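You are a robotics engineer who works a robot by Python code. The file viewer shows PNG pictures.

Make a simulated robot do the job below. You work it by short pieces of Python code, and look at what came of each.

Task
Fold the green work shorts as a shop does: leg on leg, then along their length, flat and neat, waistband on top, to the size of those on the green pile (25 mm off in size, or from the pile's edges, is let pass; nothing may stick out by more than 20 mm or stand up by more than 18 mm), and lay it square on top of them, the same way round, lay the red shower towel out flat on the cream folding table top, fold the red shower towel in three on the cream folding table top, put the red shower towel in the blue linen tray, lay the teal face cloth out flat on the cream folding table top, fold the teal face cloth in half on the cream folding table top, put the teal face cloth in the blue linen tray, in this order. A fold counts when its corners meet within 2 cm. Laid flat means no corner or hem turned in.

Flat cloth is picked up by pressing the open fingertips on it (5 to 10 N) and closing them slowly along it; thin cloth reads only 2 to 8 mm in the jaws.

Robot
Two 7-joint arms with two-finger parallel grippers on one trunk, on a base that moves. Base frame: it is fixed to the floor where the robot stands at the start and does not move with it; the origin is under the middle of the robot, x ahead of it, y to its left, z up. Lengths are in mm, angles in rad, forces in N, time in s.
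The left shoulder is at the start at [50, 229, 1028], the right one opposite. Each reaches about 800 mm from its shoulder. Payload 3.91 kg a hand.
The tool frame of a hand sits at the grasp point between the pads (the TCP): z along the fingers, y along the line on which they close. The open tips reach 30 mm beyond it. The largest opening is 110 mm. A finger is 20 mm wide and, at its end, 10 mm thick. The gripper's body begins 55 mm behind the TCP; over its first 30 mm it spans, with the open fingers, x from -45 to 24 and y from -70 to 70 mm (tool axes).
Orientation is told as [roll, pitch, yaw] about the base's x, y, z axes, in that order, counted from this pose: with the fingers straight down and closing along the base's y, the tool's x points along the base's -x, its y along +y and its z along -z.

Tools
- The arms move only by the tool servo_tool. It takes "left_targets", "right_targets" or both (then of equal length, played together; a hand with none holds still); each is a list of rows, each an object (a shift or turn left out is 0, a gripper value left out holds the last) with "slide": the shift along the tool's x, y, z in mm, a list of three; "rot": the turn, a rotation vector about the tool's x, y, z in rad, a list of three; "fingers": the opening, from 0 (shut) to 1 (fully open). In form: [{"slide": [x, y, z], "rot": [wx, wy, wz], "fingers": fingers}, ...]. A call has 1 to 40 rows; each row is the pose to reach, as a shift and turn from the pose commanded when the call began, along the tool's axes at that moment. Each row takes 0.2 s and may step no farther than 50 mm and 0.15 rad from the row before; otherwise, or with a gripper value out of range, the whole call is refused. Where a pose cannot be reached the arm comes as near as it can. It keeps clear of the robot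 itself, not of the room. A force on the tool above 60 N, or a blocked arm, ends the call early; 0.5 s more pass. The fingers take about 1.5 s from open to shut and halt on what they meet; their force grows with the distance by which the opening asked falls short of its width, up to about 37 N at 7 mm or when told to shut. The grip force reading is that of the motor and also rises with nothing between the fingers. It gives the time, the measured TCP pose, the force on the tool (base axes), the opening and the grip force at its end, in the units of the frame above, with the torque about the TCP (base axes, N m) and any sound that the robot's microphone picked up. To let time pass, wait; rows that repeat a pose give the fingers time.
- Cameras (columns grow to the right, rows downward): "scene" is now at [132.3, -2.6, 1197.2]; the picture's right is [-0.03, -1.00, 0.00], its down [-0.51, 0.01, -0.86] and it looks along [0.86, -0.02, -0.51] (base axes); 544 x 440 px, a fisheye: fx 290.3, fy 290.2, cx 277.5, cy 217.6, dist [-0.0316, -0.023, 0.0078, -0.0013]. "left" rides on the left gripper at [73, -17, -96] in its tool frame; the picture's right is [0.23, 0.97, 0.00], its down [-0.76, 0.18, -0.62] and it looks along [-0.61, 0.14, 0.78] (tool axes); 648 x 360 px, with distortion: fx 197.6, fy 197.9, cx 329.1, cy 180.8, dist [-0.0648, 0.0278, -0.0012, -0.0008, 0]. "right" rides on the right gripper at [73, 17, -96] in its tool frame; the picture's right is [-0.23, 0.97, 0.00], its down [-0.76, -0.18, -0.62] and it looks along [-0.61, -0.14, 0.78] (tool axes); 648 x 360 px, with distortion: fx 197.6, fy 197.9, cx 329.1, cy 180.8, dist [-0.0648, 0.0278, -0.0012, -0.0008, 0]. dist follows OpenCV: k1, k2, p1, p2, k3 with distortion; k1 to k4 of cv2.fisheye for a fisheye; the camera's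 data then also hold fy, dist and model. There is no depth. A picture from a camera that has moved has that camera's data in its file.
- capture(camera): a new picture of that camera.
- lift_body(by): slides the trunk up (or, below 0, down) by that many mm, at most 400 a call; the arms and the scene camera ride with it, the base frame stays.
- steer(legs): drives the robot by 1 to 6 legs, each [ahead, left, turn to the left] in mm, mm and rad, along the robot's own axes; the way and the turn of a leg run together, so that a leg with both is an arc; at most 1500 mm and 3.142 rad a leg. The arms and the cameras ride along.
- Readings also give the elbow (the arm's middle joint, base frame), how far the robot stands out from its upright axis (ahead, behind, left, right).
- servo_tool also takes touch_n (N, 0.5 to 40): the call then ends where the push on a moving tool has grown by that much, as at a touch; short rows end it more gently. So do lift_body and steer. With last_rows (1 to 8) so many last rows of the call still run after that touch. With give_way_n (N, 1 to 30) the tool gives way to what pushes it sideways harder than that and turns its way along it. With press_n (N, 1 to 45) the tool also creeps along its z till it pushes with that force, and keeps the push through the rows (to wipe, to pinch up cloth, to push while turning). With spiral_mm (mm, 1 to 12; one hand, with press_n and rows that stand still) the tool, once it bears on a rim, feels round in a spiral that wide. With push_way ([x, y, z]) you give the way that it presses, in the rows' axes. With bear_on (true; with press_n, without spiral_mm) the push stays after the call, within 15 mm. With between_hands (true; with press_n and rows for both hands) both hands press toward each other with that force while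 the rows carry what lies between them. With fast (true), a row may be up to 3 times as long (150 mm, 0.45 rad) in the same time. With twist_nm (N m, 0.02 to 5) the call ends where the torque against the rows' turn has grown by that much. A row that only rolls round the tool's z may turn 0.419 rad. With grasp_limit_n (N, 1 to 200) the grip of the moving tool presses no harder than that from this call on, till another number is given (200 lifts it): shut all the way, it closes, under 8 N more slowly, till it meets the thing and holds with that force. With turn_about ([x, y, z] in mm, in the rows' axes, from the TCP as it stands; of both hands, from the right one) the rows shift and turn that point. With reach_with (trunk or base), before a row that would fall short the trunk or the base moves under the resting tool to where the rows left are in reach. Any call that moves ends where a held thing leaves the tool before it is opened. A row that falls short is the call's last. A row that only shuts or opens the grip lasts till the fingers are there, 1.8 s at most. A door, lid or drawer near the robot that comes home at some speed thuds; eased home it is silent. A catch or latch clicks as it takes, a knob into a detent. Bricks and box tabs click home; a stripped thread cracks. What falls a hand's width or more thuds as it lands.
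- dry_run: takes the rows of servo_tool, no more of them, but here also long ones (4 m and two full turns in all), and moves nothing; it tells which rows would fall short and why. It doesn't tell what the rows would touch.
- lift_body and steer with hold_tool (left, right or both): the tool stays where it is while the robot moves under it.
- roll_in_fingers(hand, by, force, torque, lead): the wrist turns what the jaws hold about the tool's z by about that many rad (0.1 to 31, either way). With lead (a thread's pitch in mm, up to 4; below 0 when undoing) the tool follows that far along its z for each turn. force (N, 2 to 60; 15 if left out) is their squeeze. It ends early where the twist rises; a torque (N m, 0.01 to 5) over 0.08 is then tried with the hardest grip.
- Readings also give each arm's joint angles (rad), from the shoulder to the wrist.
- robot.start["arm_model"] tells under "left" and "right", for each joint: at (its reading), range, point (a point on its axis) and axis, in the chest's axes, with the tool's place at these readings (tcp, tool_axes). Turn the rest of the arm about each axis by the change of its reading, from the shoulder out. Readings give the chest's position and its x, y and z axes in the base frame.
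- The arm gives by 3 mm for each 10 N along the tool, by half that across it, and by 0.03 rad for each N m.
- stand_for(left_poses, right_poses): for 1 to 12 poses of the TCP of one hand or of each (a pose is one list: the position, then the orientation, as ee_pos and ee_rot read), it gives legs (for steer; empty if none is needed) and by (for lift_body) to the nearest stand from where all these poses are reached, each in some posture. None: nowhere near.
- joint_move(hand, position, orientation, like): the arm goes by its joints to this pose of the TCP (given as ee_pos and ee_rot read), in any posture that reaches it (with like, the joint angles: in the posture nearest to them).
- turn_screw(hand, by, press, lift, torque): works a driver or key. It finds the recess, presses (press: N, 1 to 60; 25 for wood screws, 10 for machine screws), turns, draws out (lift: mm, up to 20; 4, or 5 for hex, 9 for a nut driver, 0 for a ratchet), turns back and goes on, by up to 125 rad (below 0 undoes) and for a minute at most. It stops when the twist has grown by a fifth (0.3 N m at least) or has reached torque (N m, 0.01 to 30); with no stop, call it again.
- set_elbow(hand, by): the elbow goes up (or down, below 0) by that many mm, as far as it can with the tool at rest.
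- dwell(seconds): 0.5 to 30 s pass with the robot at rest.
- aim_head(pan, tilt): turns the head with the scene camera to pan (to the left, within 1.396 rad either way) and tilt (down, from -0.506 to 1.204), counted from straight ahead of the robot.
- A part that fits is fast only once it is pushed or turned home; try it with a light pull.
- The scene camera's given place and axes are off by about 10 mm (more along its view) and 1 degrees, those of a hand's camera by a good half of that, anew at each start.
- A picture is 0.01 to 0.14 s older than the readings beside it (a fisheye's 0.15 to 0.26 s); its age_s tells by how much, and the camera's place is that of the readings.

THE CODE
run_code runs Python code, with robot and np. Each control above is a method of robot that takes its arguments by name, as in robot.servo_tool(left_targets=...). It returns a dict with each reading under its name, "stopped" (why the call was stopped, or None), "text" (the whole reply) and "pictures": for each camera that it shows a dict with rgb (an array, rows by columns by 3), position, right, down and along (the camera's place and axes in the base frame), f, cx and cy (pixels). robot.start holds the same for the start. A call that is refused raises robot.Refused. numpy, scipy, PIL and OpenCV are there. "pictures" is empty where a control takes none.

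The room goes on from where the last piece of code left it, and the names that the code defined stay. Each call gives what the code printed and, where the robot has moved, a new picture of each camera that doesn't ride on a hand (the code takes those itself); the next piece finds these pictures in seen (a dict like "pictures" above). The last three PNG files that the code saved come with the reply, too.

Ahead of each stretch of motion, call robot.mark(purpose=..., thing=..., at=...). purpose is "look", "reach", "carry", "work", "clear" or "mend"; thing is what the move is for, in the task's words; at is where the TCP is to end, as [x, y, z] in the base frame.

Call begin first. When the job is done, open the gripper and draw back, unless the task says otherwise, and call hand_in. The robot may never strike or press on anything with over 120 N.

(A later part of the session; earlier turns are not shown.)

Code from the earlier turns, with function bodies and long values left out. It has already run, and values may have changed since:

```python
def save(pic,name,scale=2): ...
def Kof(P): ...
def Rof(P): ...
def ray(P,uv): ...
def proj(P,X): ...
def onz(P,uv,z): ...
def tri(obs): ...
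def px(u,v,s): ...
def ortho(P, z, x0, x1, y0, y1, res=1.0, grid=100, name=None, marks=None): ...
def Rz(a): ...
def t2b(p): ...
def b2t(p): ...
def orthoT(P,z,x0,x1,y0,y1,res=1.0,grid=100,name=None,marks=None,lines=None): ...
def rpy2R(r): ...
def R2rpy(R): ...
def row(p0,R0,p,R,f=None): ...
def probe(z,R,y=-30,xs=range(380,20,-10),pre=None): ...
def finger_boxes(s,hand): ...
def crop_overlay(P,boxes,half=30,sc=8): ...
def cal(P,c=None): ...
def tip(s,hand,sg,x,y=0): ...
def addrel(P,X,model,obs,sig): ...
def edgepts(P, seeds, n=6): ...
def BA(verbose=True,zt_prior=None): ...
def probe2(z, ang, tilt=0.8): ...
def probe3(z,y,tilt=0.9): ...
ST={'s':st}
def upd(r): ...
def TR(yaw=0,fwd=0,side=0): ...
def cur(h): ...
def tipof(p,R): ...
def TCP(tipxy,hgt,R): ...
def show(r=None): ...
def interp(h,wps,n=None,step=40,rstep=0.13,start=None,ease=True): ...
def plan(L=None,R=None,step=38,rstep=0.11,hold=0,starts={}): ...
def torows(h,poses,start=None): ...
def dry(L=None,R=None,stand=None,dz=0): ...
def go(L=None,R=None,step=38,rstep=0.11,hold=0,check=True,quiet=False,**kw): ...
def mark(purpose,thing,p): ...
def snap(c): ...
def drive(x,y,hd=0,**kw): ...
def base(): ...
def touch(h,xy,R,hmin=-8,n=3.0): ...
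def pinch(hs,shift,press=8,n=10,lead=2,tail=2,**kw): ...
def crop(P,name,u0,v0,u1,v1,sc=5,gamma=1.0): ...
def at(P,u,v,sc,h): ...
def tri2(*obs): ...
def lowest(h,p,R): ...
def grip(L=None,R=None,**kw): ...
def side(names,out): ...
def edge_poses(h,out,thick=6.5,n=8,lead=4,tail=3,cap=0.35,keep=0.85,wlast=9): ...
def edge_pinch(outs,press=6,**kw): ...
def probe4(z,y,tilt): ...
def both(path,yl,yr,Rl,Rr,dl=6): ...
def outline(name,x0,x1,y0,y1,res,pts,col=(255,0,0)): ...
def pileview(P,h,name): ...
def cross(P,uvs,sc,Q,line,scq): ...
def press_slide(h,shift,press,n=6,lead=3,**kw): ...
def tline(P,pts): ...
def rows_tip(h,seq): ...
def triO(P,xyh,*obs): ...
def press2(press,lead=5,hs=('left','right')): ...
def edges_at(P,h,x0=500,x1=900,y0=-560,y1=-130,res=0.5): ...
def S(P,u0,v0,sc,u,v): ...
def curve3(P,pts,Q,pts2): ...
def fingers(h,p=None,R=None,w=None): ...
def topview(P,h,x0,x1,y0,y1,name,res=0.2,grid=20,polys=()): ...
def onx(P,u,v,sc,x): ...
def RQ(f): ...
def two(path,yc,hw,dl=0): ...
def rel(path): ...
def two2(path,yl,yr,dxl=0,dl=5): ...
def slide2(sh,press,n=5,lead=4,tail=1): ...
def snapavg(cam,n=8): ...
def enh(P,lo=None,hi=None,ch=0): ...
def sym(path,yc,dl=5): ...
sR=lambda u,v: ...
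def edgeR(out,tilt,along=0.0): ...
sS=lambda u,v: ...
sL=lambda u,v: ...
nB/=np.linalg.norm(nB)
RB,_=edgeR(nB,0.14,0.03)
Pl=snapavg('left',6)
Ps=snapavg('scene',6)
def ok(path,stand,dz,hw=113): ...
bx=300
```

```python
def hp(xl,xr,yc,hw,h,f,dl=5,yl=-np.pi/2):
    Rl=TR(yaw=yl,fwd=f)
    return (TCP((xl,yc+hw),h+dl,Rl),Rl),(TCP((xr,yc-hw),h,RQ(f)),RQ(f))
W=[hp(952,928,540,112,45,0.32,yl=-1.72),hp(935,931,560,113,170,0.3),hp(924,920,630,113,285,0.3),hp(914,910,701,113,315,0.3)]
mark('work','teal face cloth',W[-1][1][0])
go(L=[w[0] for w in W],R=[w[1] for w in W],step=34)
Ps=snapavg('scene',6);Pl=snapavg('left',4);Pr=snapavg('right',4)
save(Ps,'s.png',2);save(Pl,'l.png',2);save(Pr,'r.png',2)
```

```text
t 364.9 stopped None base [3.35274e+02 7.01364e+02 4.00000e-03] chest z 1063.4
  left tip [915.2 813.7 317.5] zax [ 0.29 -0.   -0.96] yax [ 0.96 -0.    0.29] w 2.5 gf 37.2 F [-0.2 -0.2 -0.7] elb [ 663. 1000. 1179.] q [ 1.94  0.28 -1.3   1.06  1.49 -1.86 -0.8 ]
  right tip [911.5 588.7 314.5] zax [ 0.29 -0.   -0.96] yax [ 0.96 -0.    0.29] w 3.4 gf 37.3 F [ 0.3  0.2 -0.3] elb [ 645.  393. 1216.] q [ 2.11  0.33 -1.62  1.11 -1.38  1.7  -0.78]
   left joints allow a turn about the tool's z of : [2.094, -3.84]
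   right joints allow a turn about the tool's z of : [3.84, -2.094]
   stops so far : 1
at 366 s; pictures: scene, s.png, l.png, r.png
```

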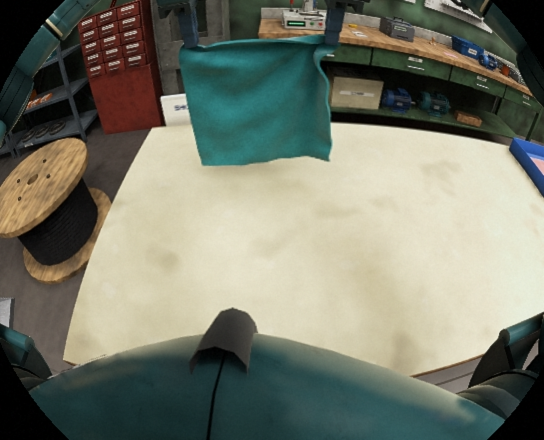

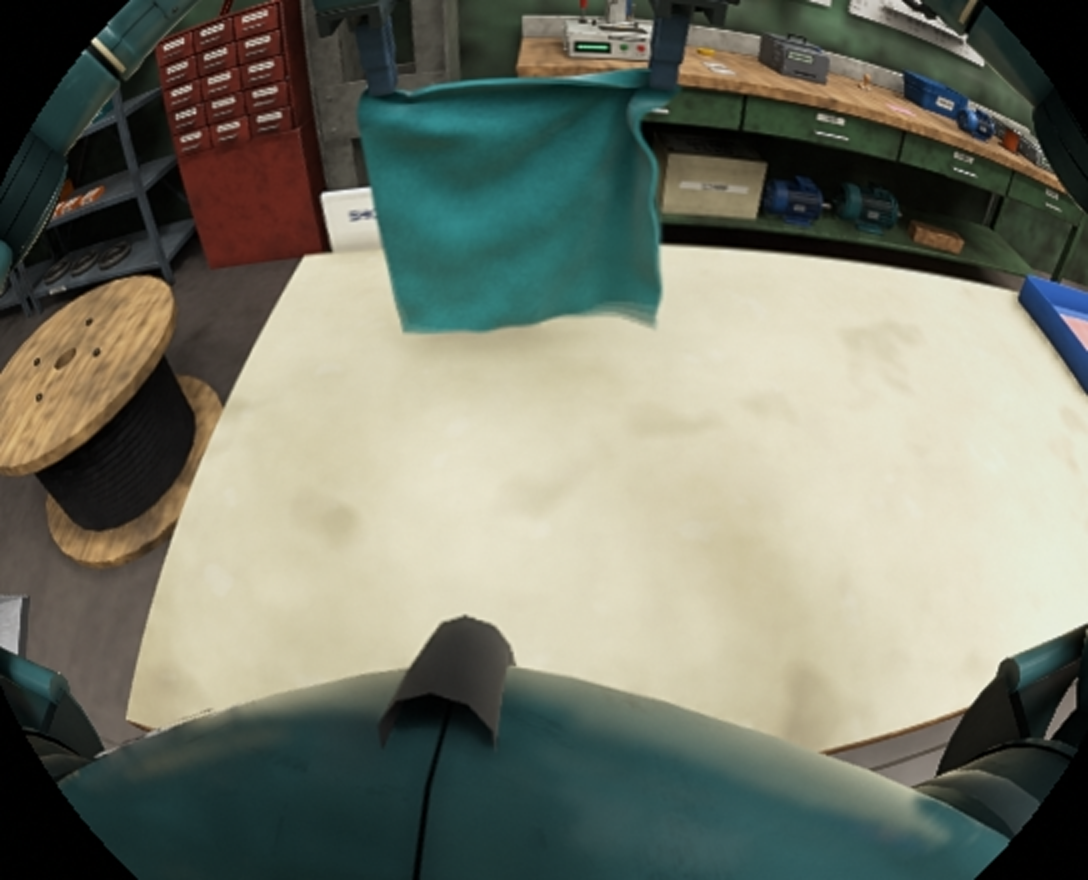

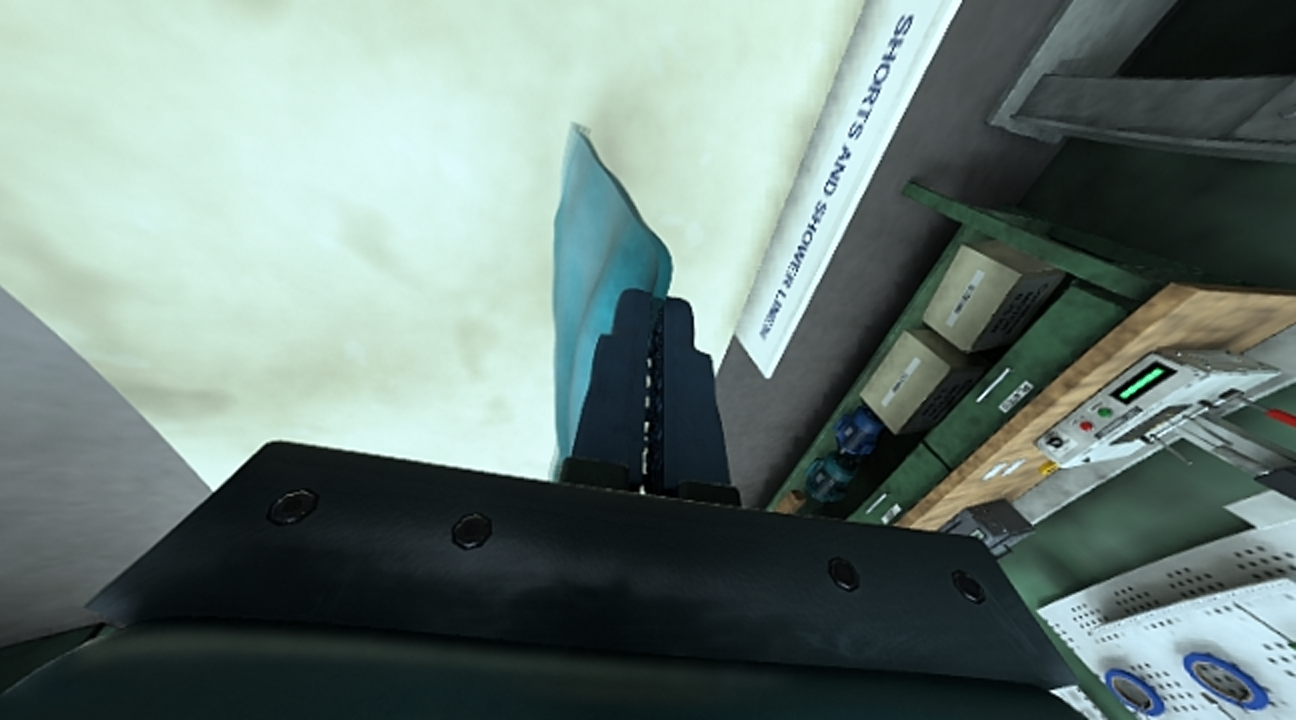

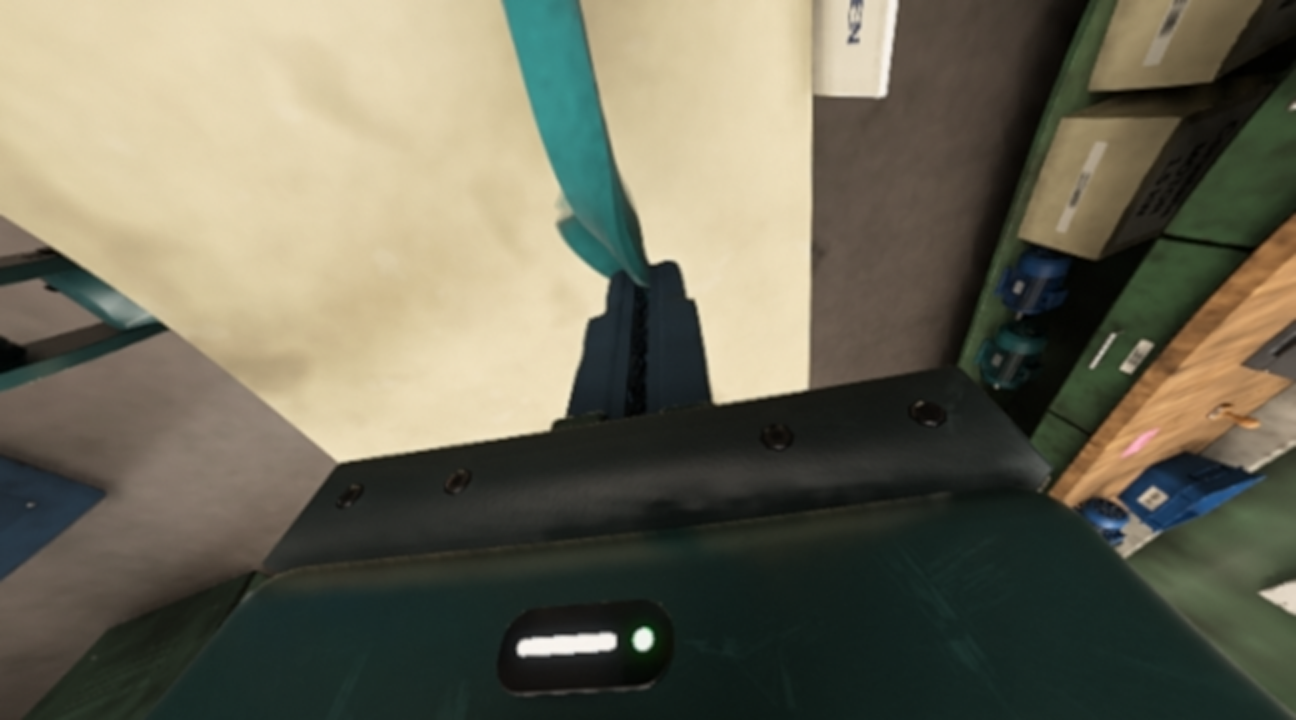

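```python
Ps=snap('scene');Pl=snap('left');Pr=snap('right')
crop(Ps,'s.png',165,20,355,180,6);crop(Pl,'l.png',240,40,400,200,5);crop(Pr,'r.png',240,60,400,200,5)
for x in (895,910,925): print(x,onx(Ps,403,331,2,x),onx(Ps,654,326,2,x),onx(Ps,540,321,2,x),onx(Ps,360,100,2,x),onx(Ps,678,88,2,x))
print(tri2((Ps,403,331,2),(Pl,573,125,2)))
print(tri2((Ps,654,326,2),(Pr,558,222,2)))
print(ST['s'].get('time'))
```

```text
895 [895.  825.6  67.6] [895.  575.8  71. ] [895.  688.4  76.1] [895.  830.4 309. ] [895.  581.  313.6]
910 [910.  830.2  56.1] [910.  572.1  59.5] [910.  688.4  64.9] [910.  835.2 305.5] [910.  577.5 310.2]
925 [925.  834.8  44.5] [925.  568.4  48.1] [925.  688.5  53.6] [925.  840.  301.9] [925.  574.  306.8]
(array([920.3, 828.5,  50.7]), [4.7, 4.7])
(array([888. , 567.9,  78.6]), [9.9, 9.9])
364.9
at 369 s; pictures: s.png, l.png, r.png
```

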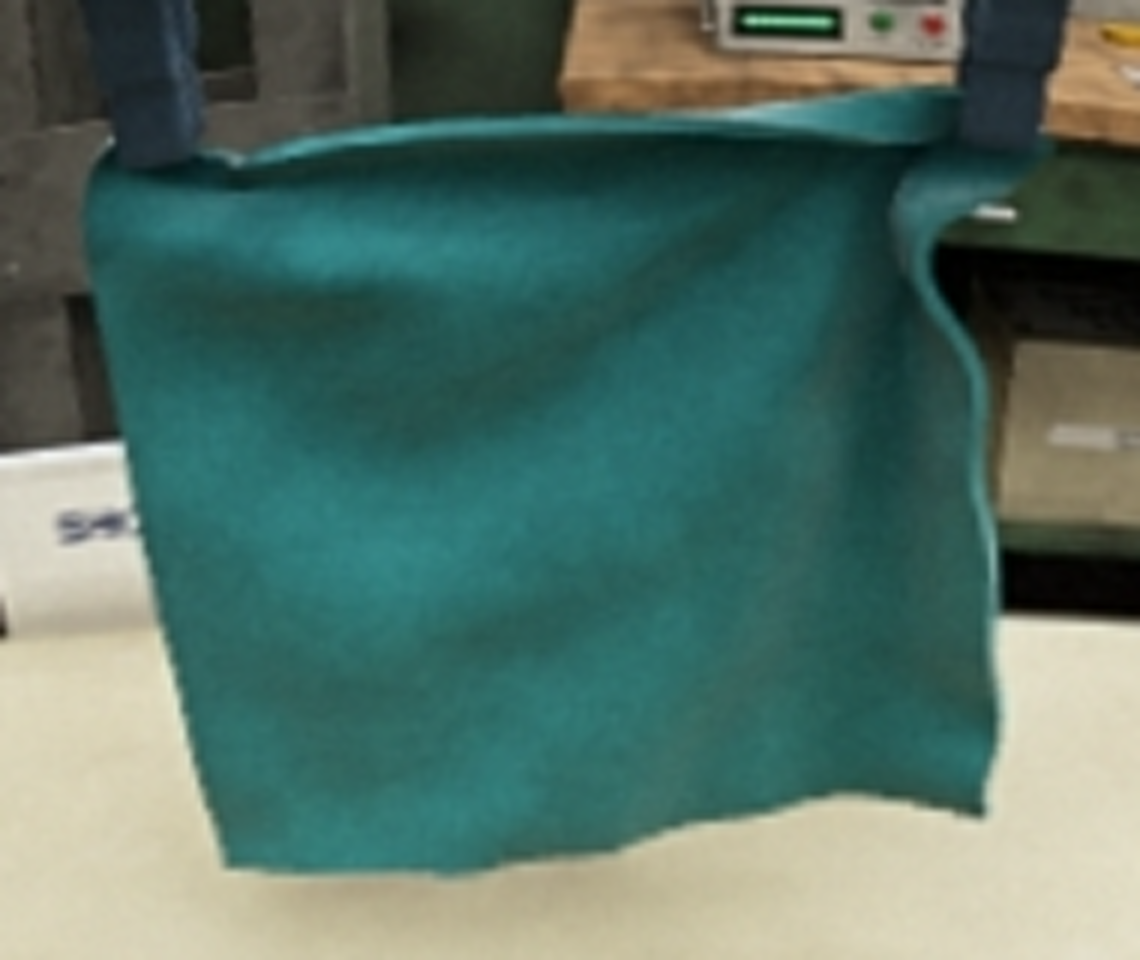

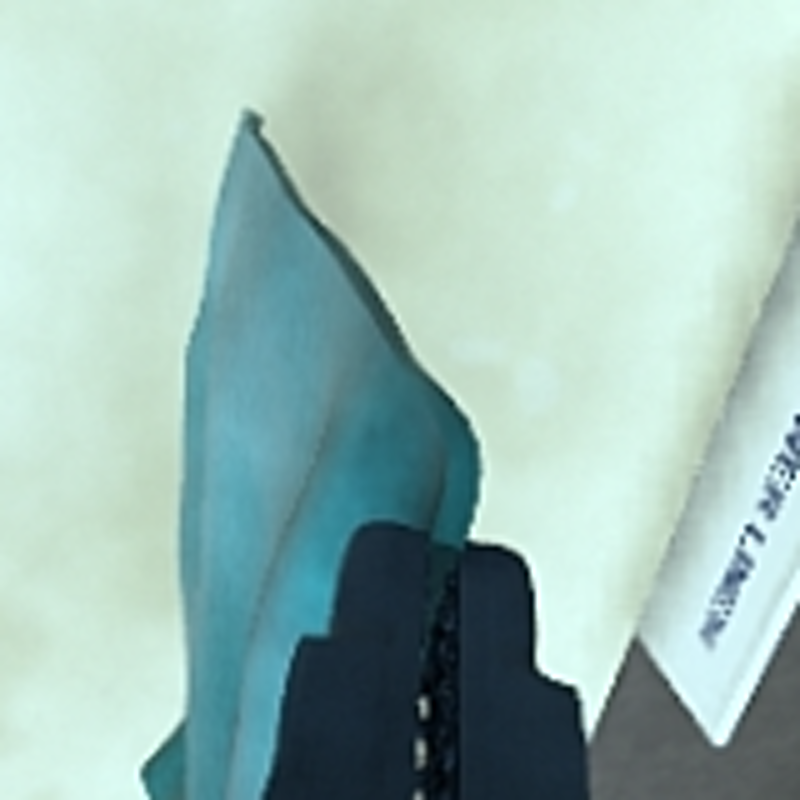

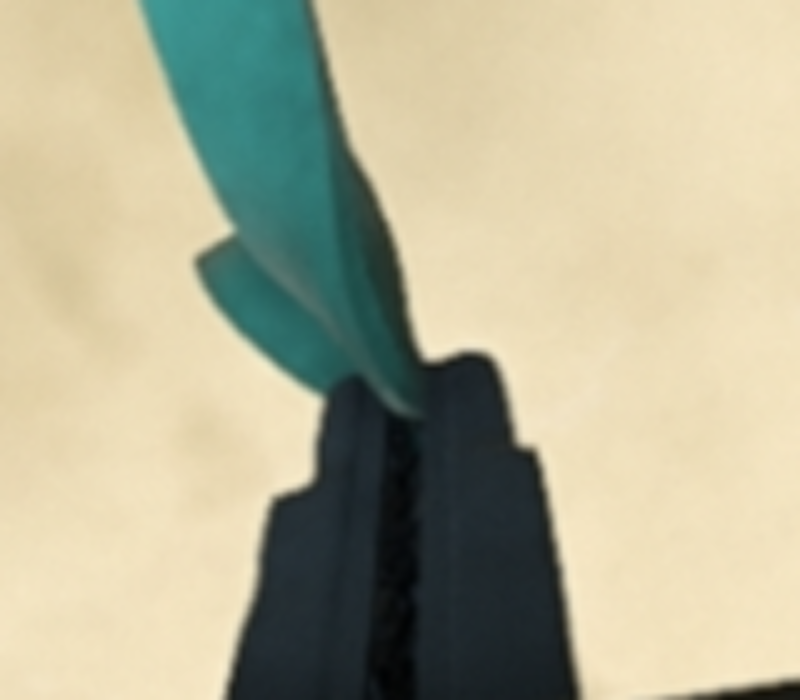

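```python
st=(base()[0],base()[1],0)
for f in (0.4,0.5):
    print(f,'near',[x for x in range(620,720,10) if ok([(850,200,0.3),(x+60,70,f),(x,20,f)],st,0,115)[0]][:1])
for f in (-0.25,-0.35):
    print(f,'far',[x for x in range(880,960,8) if ok([(850,100,0.0),(x+10,3,-0.12),(x,3,f)],st,0,120)[0]][-1:])
LP=[(985,305,0.5),(1015,280,0.55),(975,245,0.52),(905,195,0.48),(820,130,0.45),(740,65,0.45),(672,20,0.45)]
a=two(LP,701,115,4);print(dry(a['L'],a['R']))
```

```text
0.4 near [660]
0.5 near [680]
-0.25 far [936]
-0.35 far [912]
every row is in reach
at 374 s; pictures: scene
```

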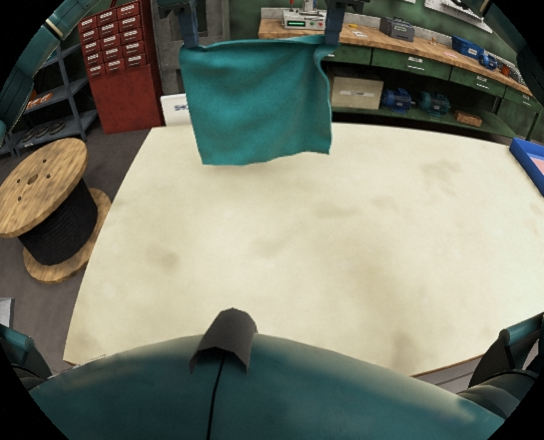

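```python
mark('work','teal face cloth',TCP((674,586),20,RQ(0.45)))
go(**two([(975,305,0.45),(1005,282,0.52),(965,246,0.52),(900,198,0.48),(850,158,0.46)],701,115,4),step=30)
Ps=snapavg('scene',4);Pl=snap('left');Pr=snap('right')
crop(Ps,'s.png',155,60,375,220,5);save(Pl,'l.png',2);save(Pr,'r.png',2)
```

```text
t 377.1 stopped None base [3.35328e+02 7.01495e+02 4.00000e-03] chest z 1063.3
  left tip [849.4 816.5 161.5] zax [ 0.44  0.   -0.9 ] yax [0.9  0.   0.44] w 2.5 gf 37.0 F [ 0.1 -0.4 -0.9] elb [ 647. 1092. 1099.] q [ 1.69  0.6  -1.42  1.86  1.29 -1.61 -0.34]
  right tip [849.8 585.6 157.3] zax [ 0.44  0.   -0.9 ] yax [0.9  0.   0.44] w 3.4 gf 37.4 F [0.2 0.9 0. ] elb [ 631.  310. 1164.] q [ 1.98  0.62 -1.78  1.88 -1.68  1.36 -0.29]
   left joints allow a turn about the tool's z of : [2.618, -3.491]
   right joints allow a turn about the tool's z of : [3.316, -2.618]
   stops so far : 1
at 378 s; pictures: scene, s.png, l.png, r.png
```

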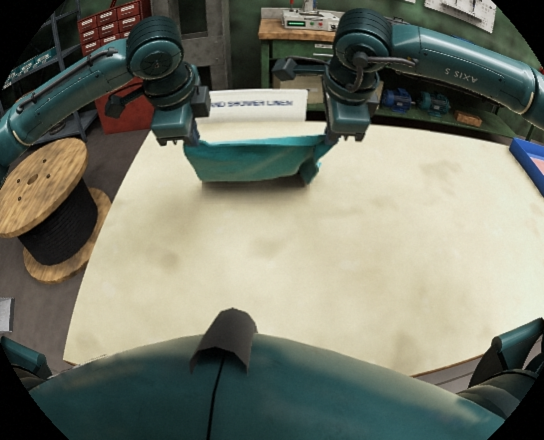

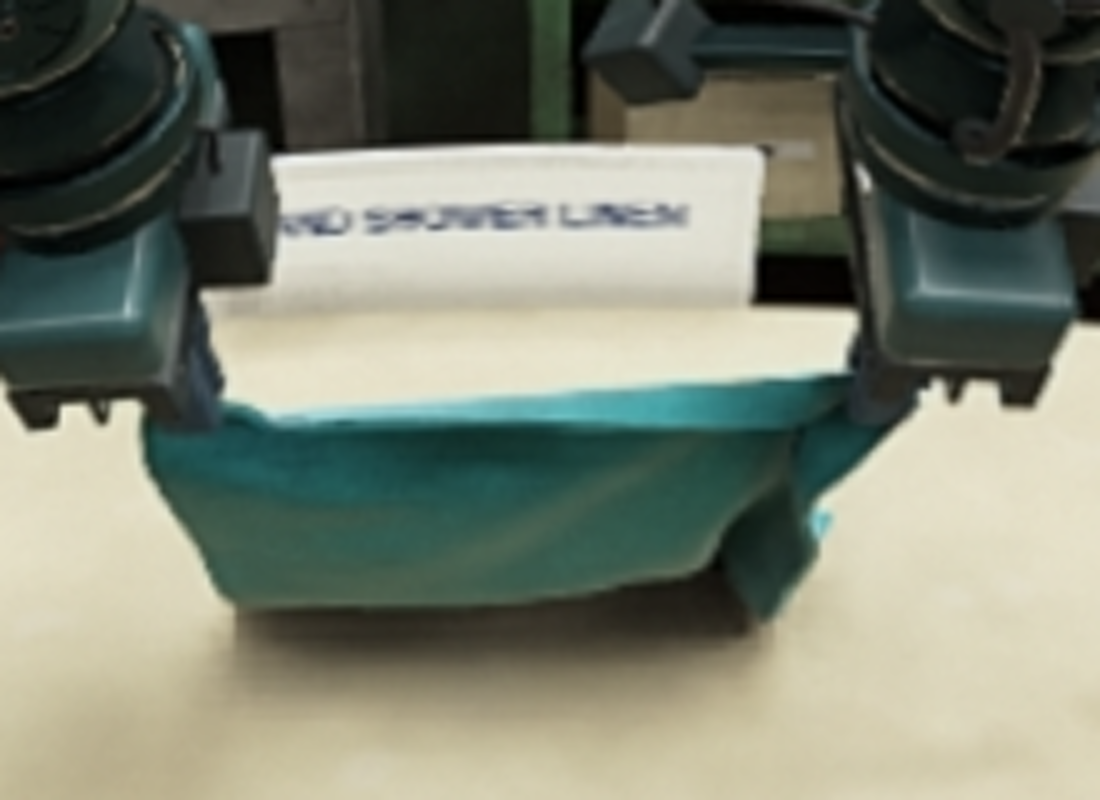

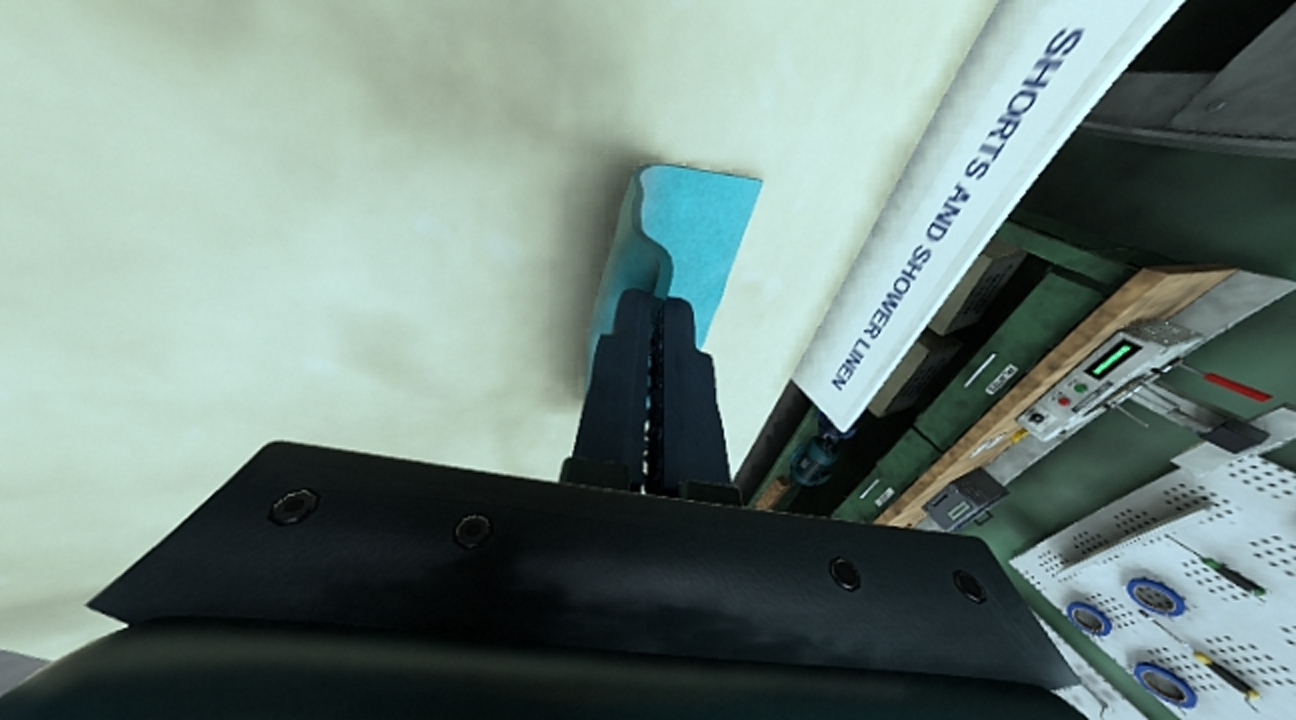

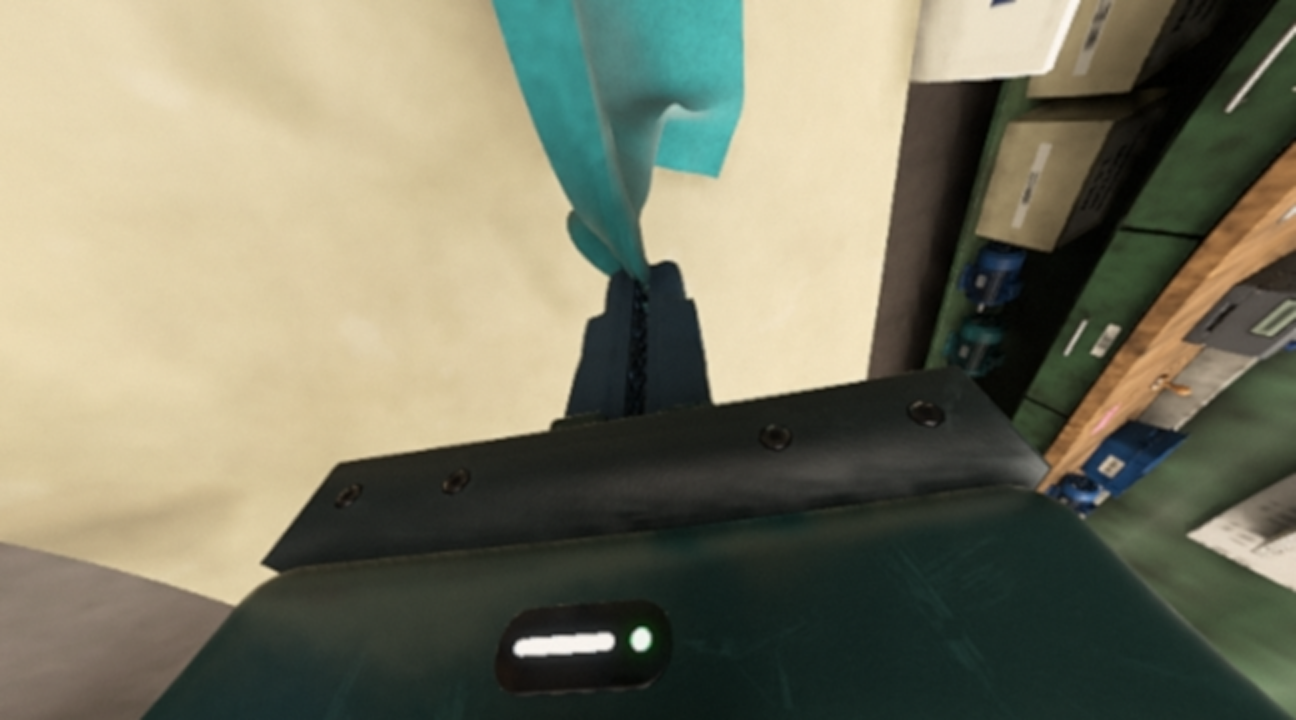

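```python
def lp(x,h,f,sr,hw=115,yc=701,yw=0):
    Rr=TR(yaw=-np.pi/2+yw,fwd=f,side=sr)
    return (TCP((x,yc+hw),h+4,RQ(f)),RQ(f)),(TCP((x,yc-hw),h,Rr),Rr)
W=[lp(815,135,0.45,-0.15),lp(775,105,0.45,-0.28,116)]
go(L=[w[0] for w in W],R=[w[1] for w in W],step=26)
Ps=snapavg('scene',4);Pl=snap('left');Pr=snap('right')
crop(Ps,'s.png',145,90,385,260,5);save(Pl,'l.png',2);save(Pr,'r.png',2)
```

```text
t 378.8 stopped None base [3.35274e+02 7.01364e+02 4.00000e-03] chest z 1063.2
  left tip [775.4 816.7 109.1] zax [ 0.43  0.   -0.9 ] yax [0.9  0.   0.43] w 2.5 gf 37.1 F [ 0.2 -0.3 -0.7] elb [ 635. 1112. 1074.] q [ 1.6   0.68 -1.46  2.17  1.22 -1.62 -0.11]
  right tip [775.9 584.7 105.5] zax [ 0.44 -0.25 -0.86] yax [0.9  0.12 0.42] w 3.4 gf 37.3 F [ 0.5  0.2 -0.4] elb [ 651.  354. 1175.] q [ 2.    0.46 -1.91  2.1  -1.76  1.55 -0.02]
   left joints allow a turn about the tool's z of : [2.967, -3.316]
   right joints allow a turn about the tool's z of : [3.142, -2.967]
   stops so far : 1
at 379 s; pictures: scene, s.png, l.png, r.png
```

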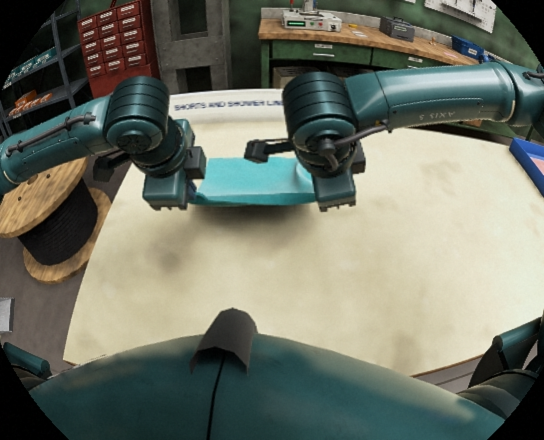

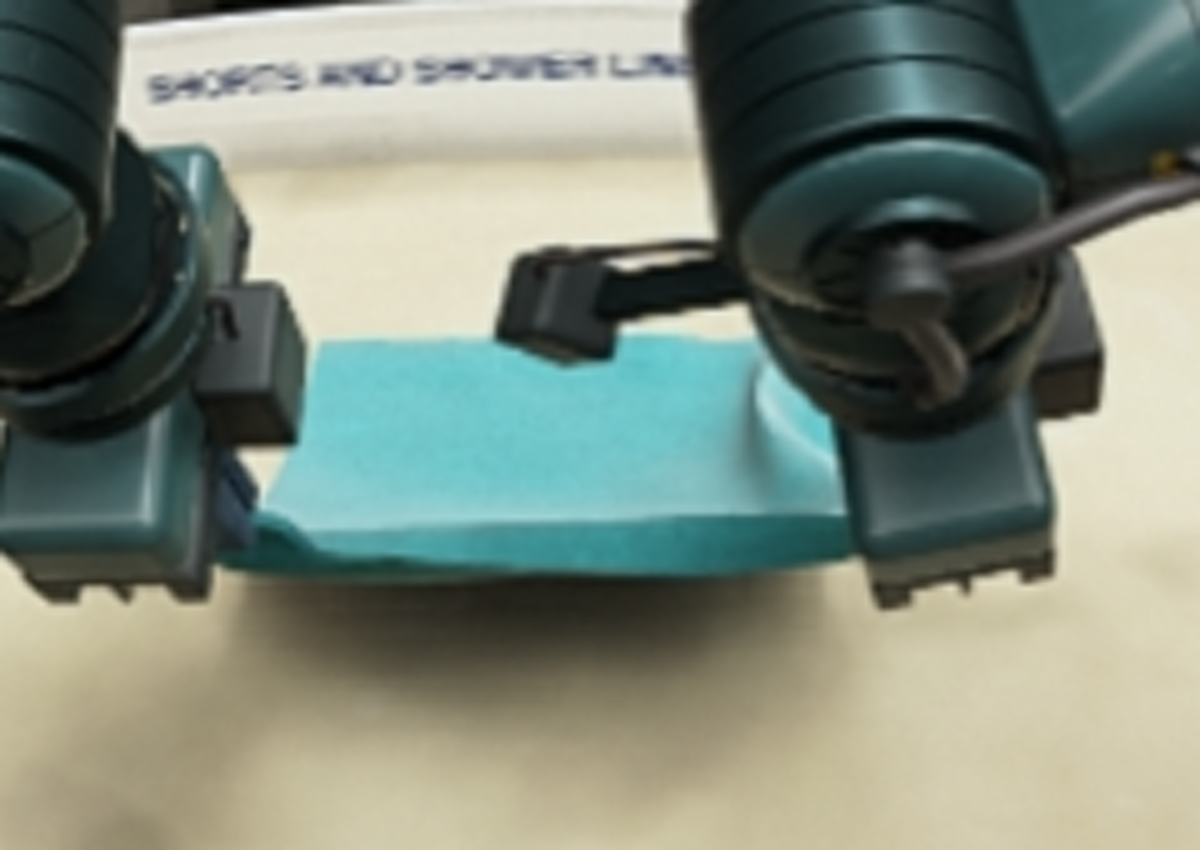

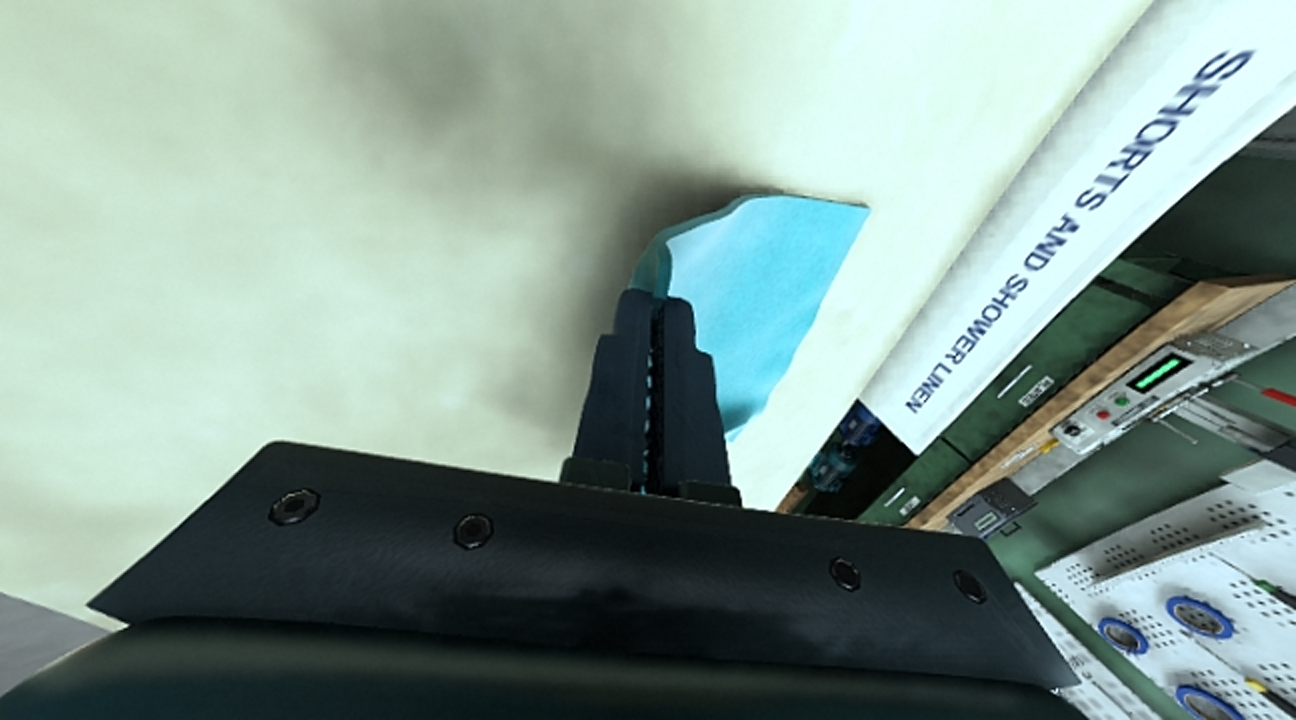

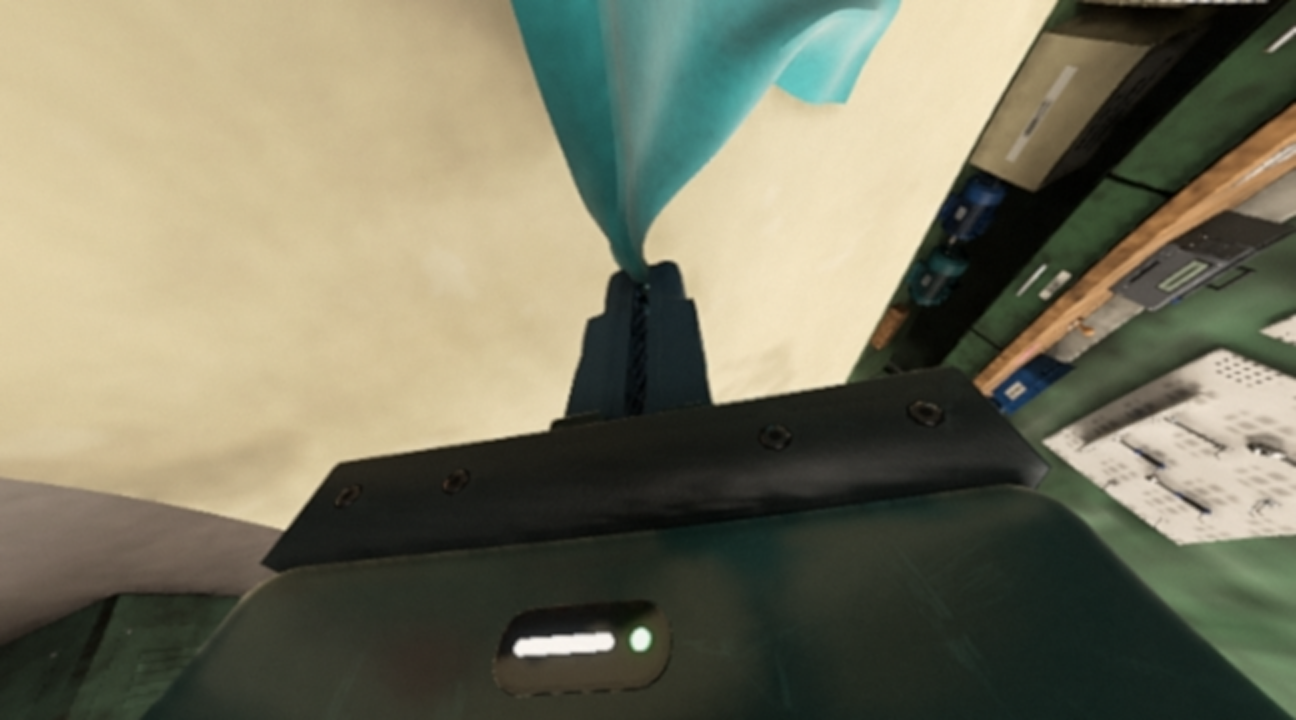

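```python
W=[lp(725,62,0.45,-0.22,116),lp(676,19,0.45,-0.08,116)]
try:
    go(L=[w[0] for w in W],R=[w[1] for w in W],step=22)
except RuntimeError: pass
Ps=snapavg('scene',4);Pl=snapavg('left',4);Pr=snapavg('right',4)
save(Ps,'s.png',2);save(Pl,'l.png',2);save(Pr,'r.png',2)
```

```text
t 381.5 stopped None base [3.35105e+02 7.01510e+02 4.00000e-03] chest z 1063.7
  left tip [676.3 816.9  23.3] zax [ 0.44 -0.   -0.9 ] yax [ 0.9  -0.    0.44] w 2.4 gf 36.8 F [ 0.2 -0.3 -0.3] elb [ 631. 1114. 1025.] q [ 1.42  0.69 -1.65  2.5   0.92 -1.66  0.22]
  right tip [676.8 584.1  18.3] zax [ 0.44 -0.07 -0.9 ] yax [0.9  0.04 0.44] w 3.4 gf 36.8 F [0.5 0.9 0.1] elb [ 657.  329. 1120.] q [ 1.81  0.55 -2.02  2.48 -2.1   1.46  0.41]
   left joints allow a turn about the tool's z of : [3.84, -3.142]
   right joints allow a turn about the tool's z of : [2.967, -3.84]
   stops so far : 1
at 382 s; pictures: scene, s.png, l.png, r.png
```

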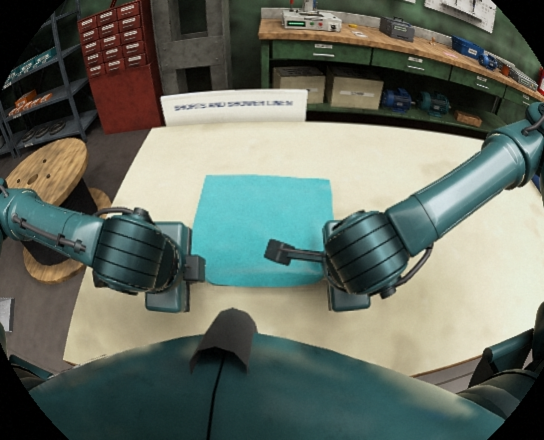

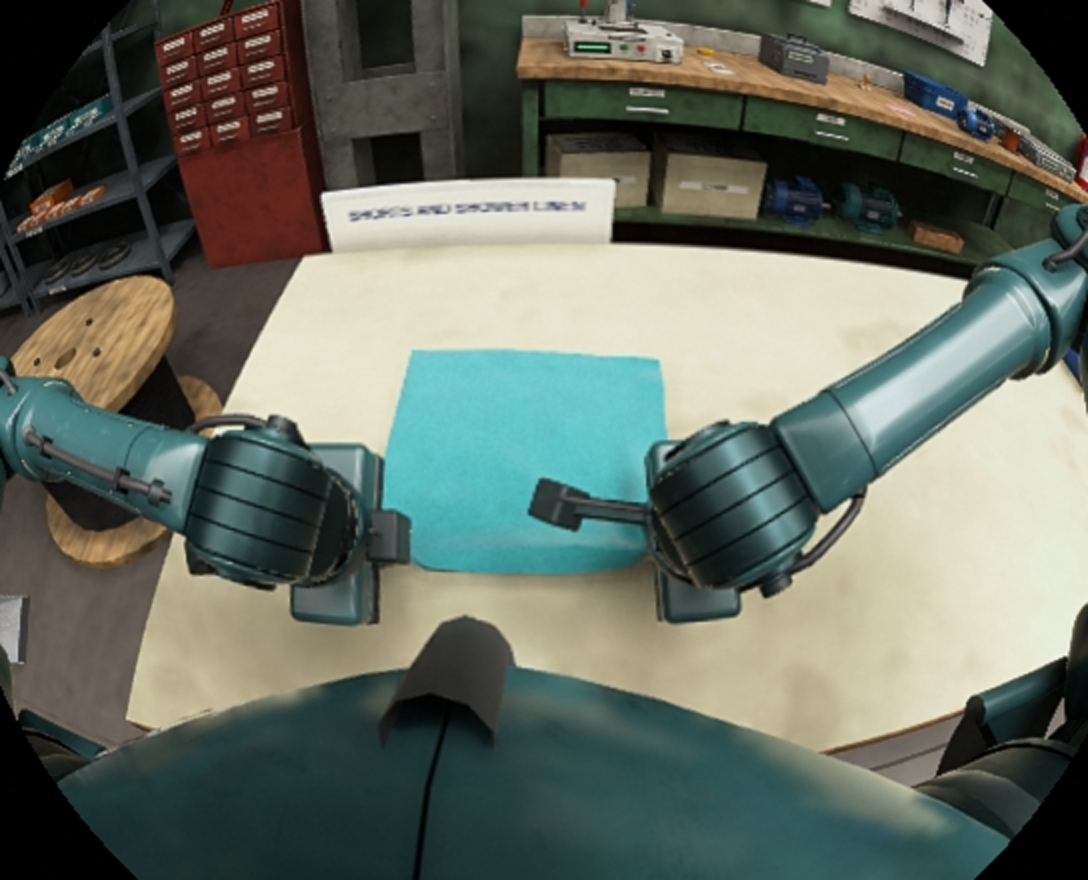

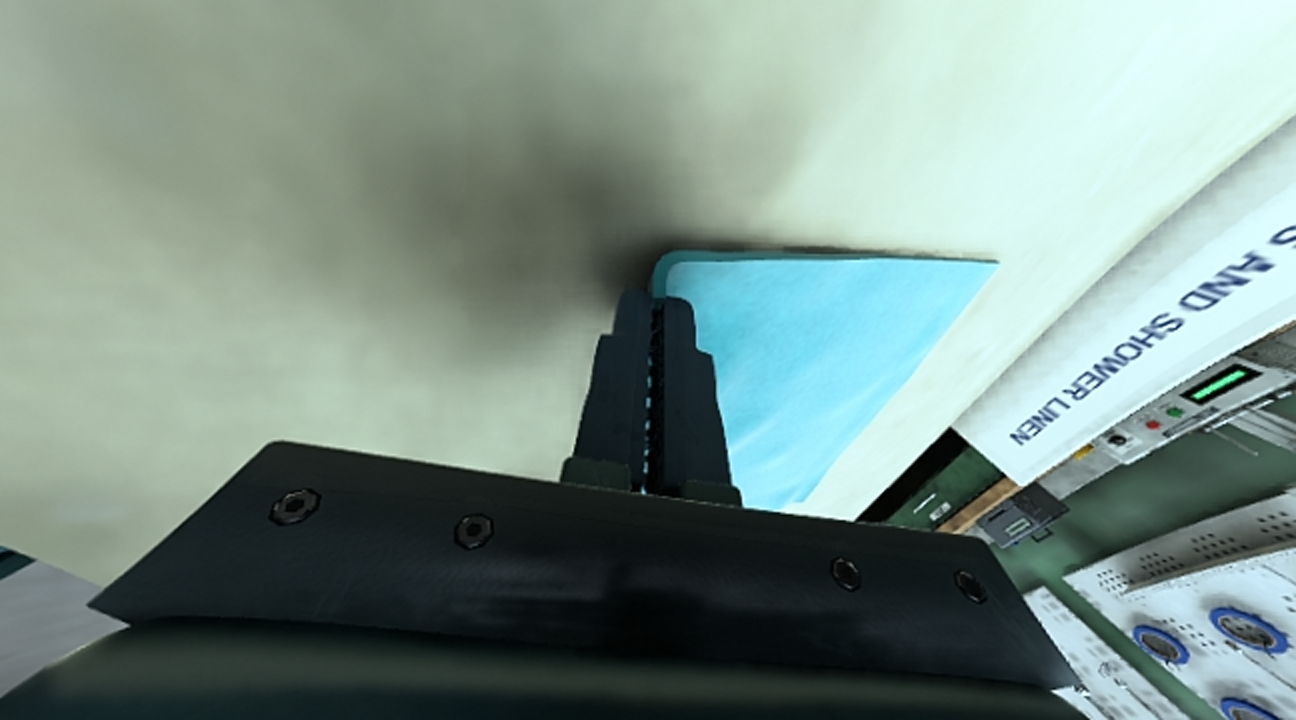

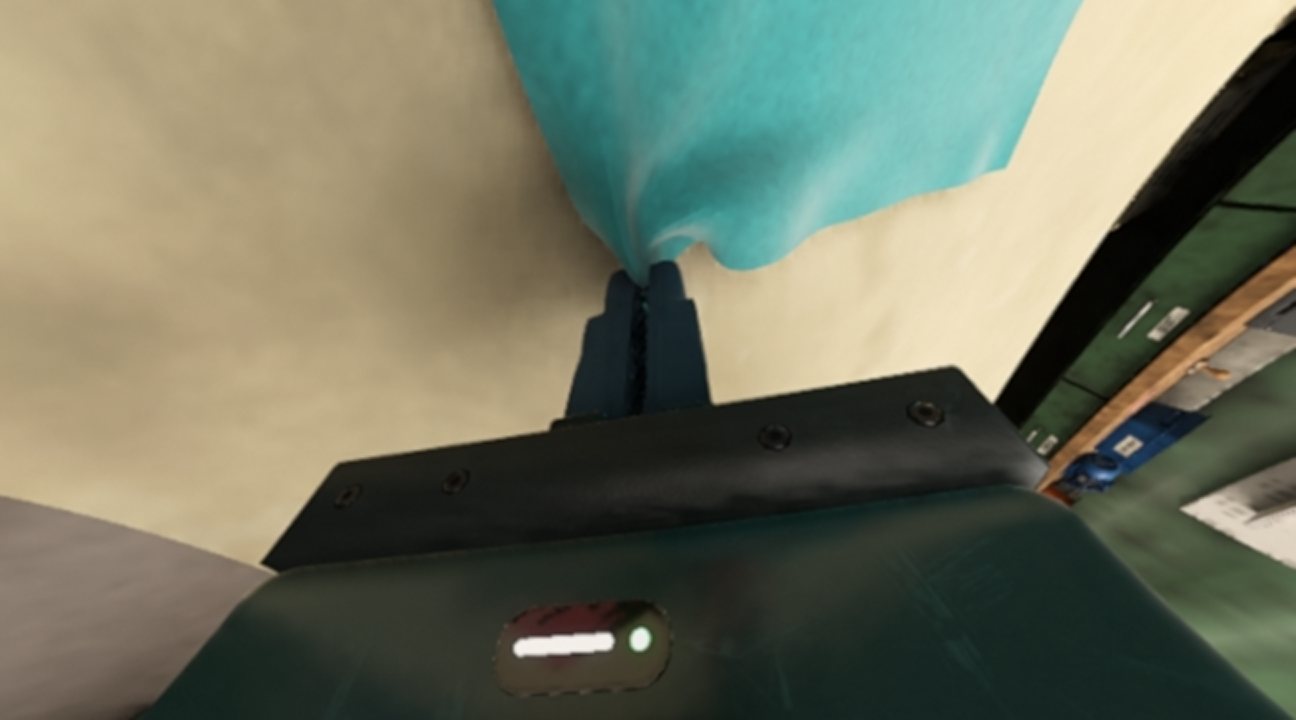

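```python
mark('clear','teal face cloth',TCP((690,585),110,RQ(0.15)))
grip(L=0.2,R=0.2)
go(**two2([(662,22,0.38),(655,50,0.3),(700,115,0.15)],817,584,dl=4),step=22)
Ps=snapavg('scene',4);Pl=snapavg('left',4);Pr=snapavg('right',4)
topview(Ps,3,600,1000,500,900,'s.png',res=0.4);save(Pl,'l.png',2);save(Pr,'r.png',2)
```

```text
t 384.1 stopped None base [3.35090e+02 7.01287e+02 4.00000e-03] chest z 1062.9
  left tip [699.7 816.3 118.8] zax [ 0.15 -0.   -0.99] yax [0.99 0.   0.15] w 22.4 gf 0.2 F [-0.3  0.4 -0.7] elb [ 636. 1111. 1079.] q [ 1.62  0.68 -1.37  2.2   1.59 -1.73 -0.06]
  right tip [699.6 583.7 115.9] zax [ 0.15  0.   -0.99] yax [ 0.99 -0.    0.15] w 22.4 gf 0.0 F [-0.1 -0.1  0. ] elb [ 618.  288. 1158.] q [ 1.98  0.71 -1.76  2.22 -1.42  1.44 -0.08]
   left joints allow a turn about the tool's z of : [2.793, -2.967]
   right joints allow a turn about the tool's z of : [3.142, -2.793]
   stops so far : 1
at 384 s; pictures: scene, s.png, l.png, r.png
```

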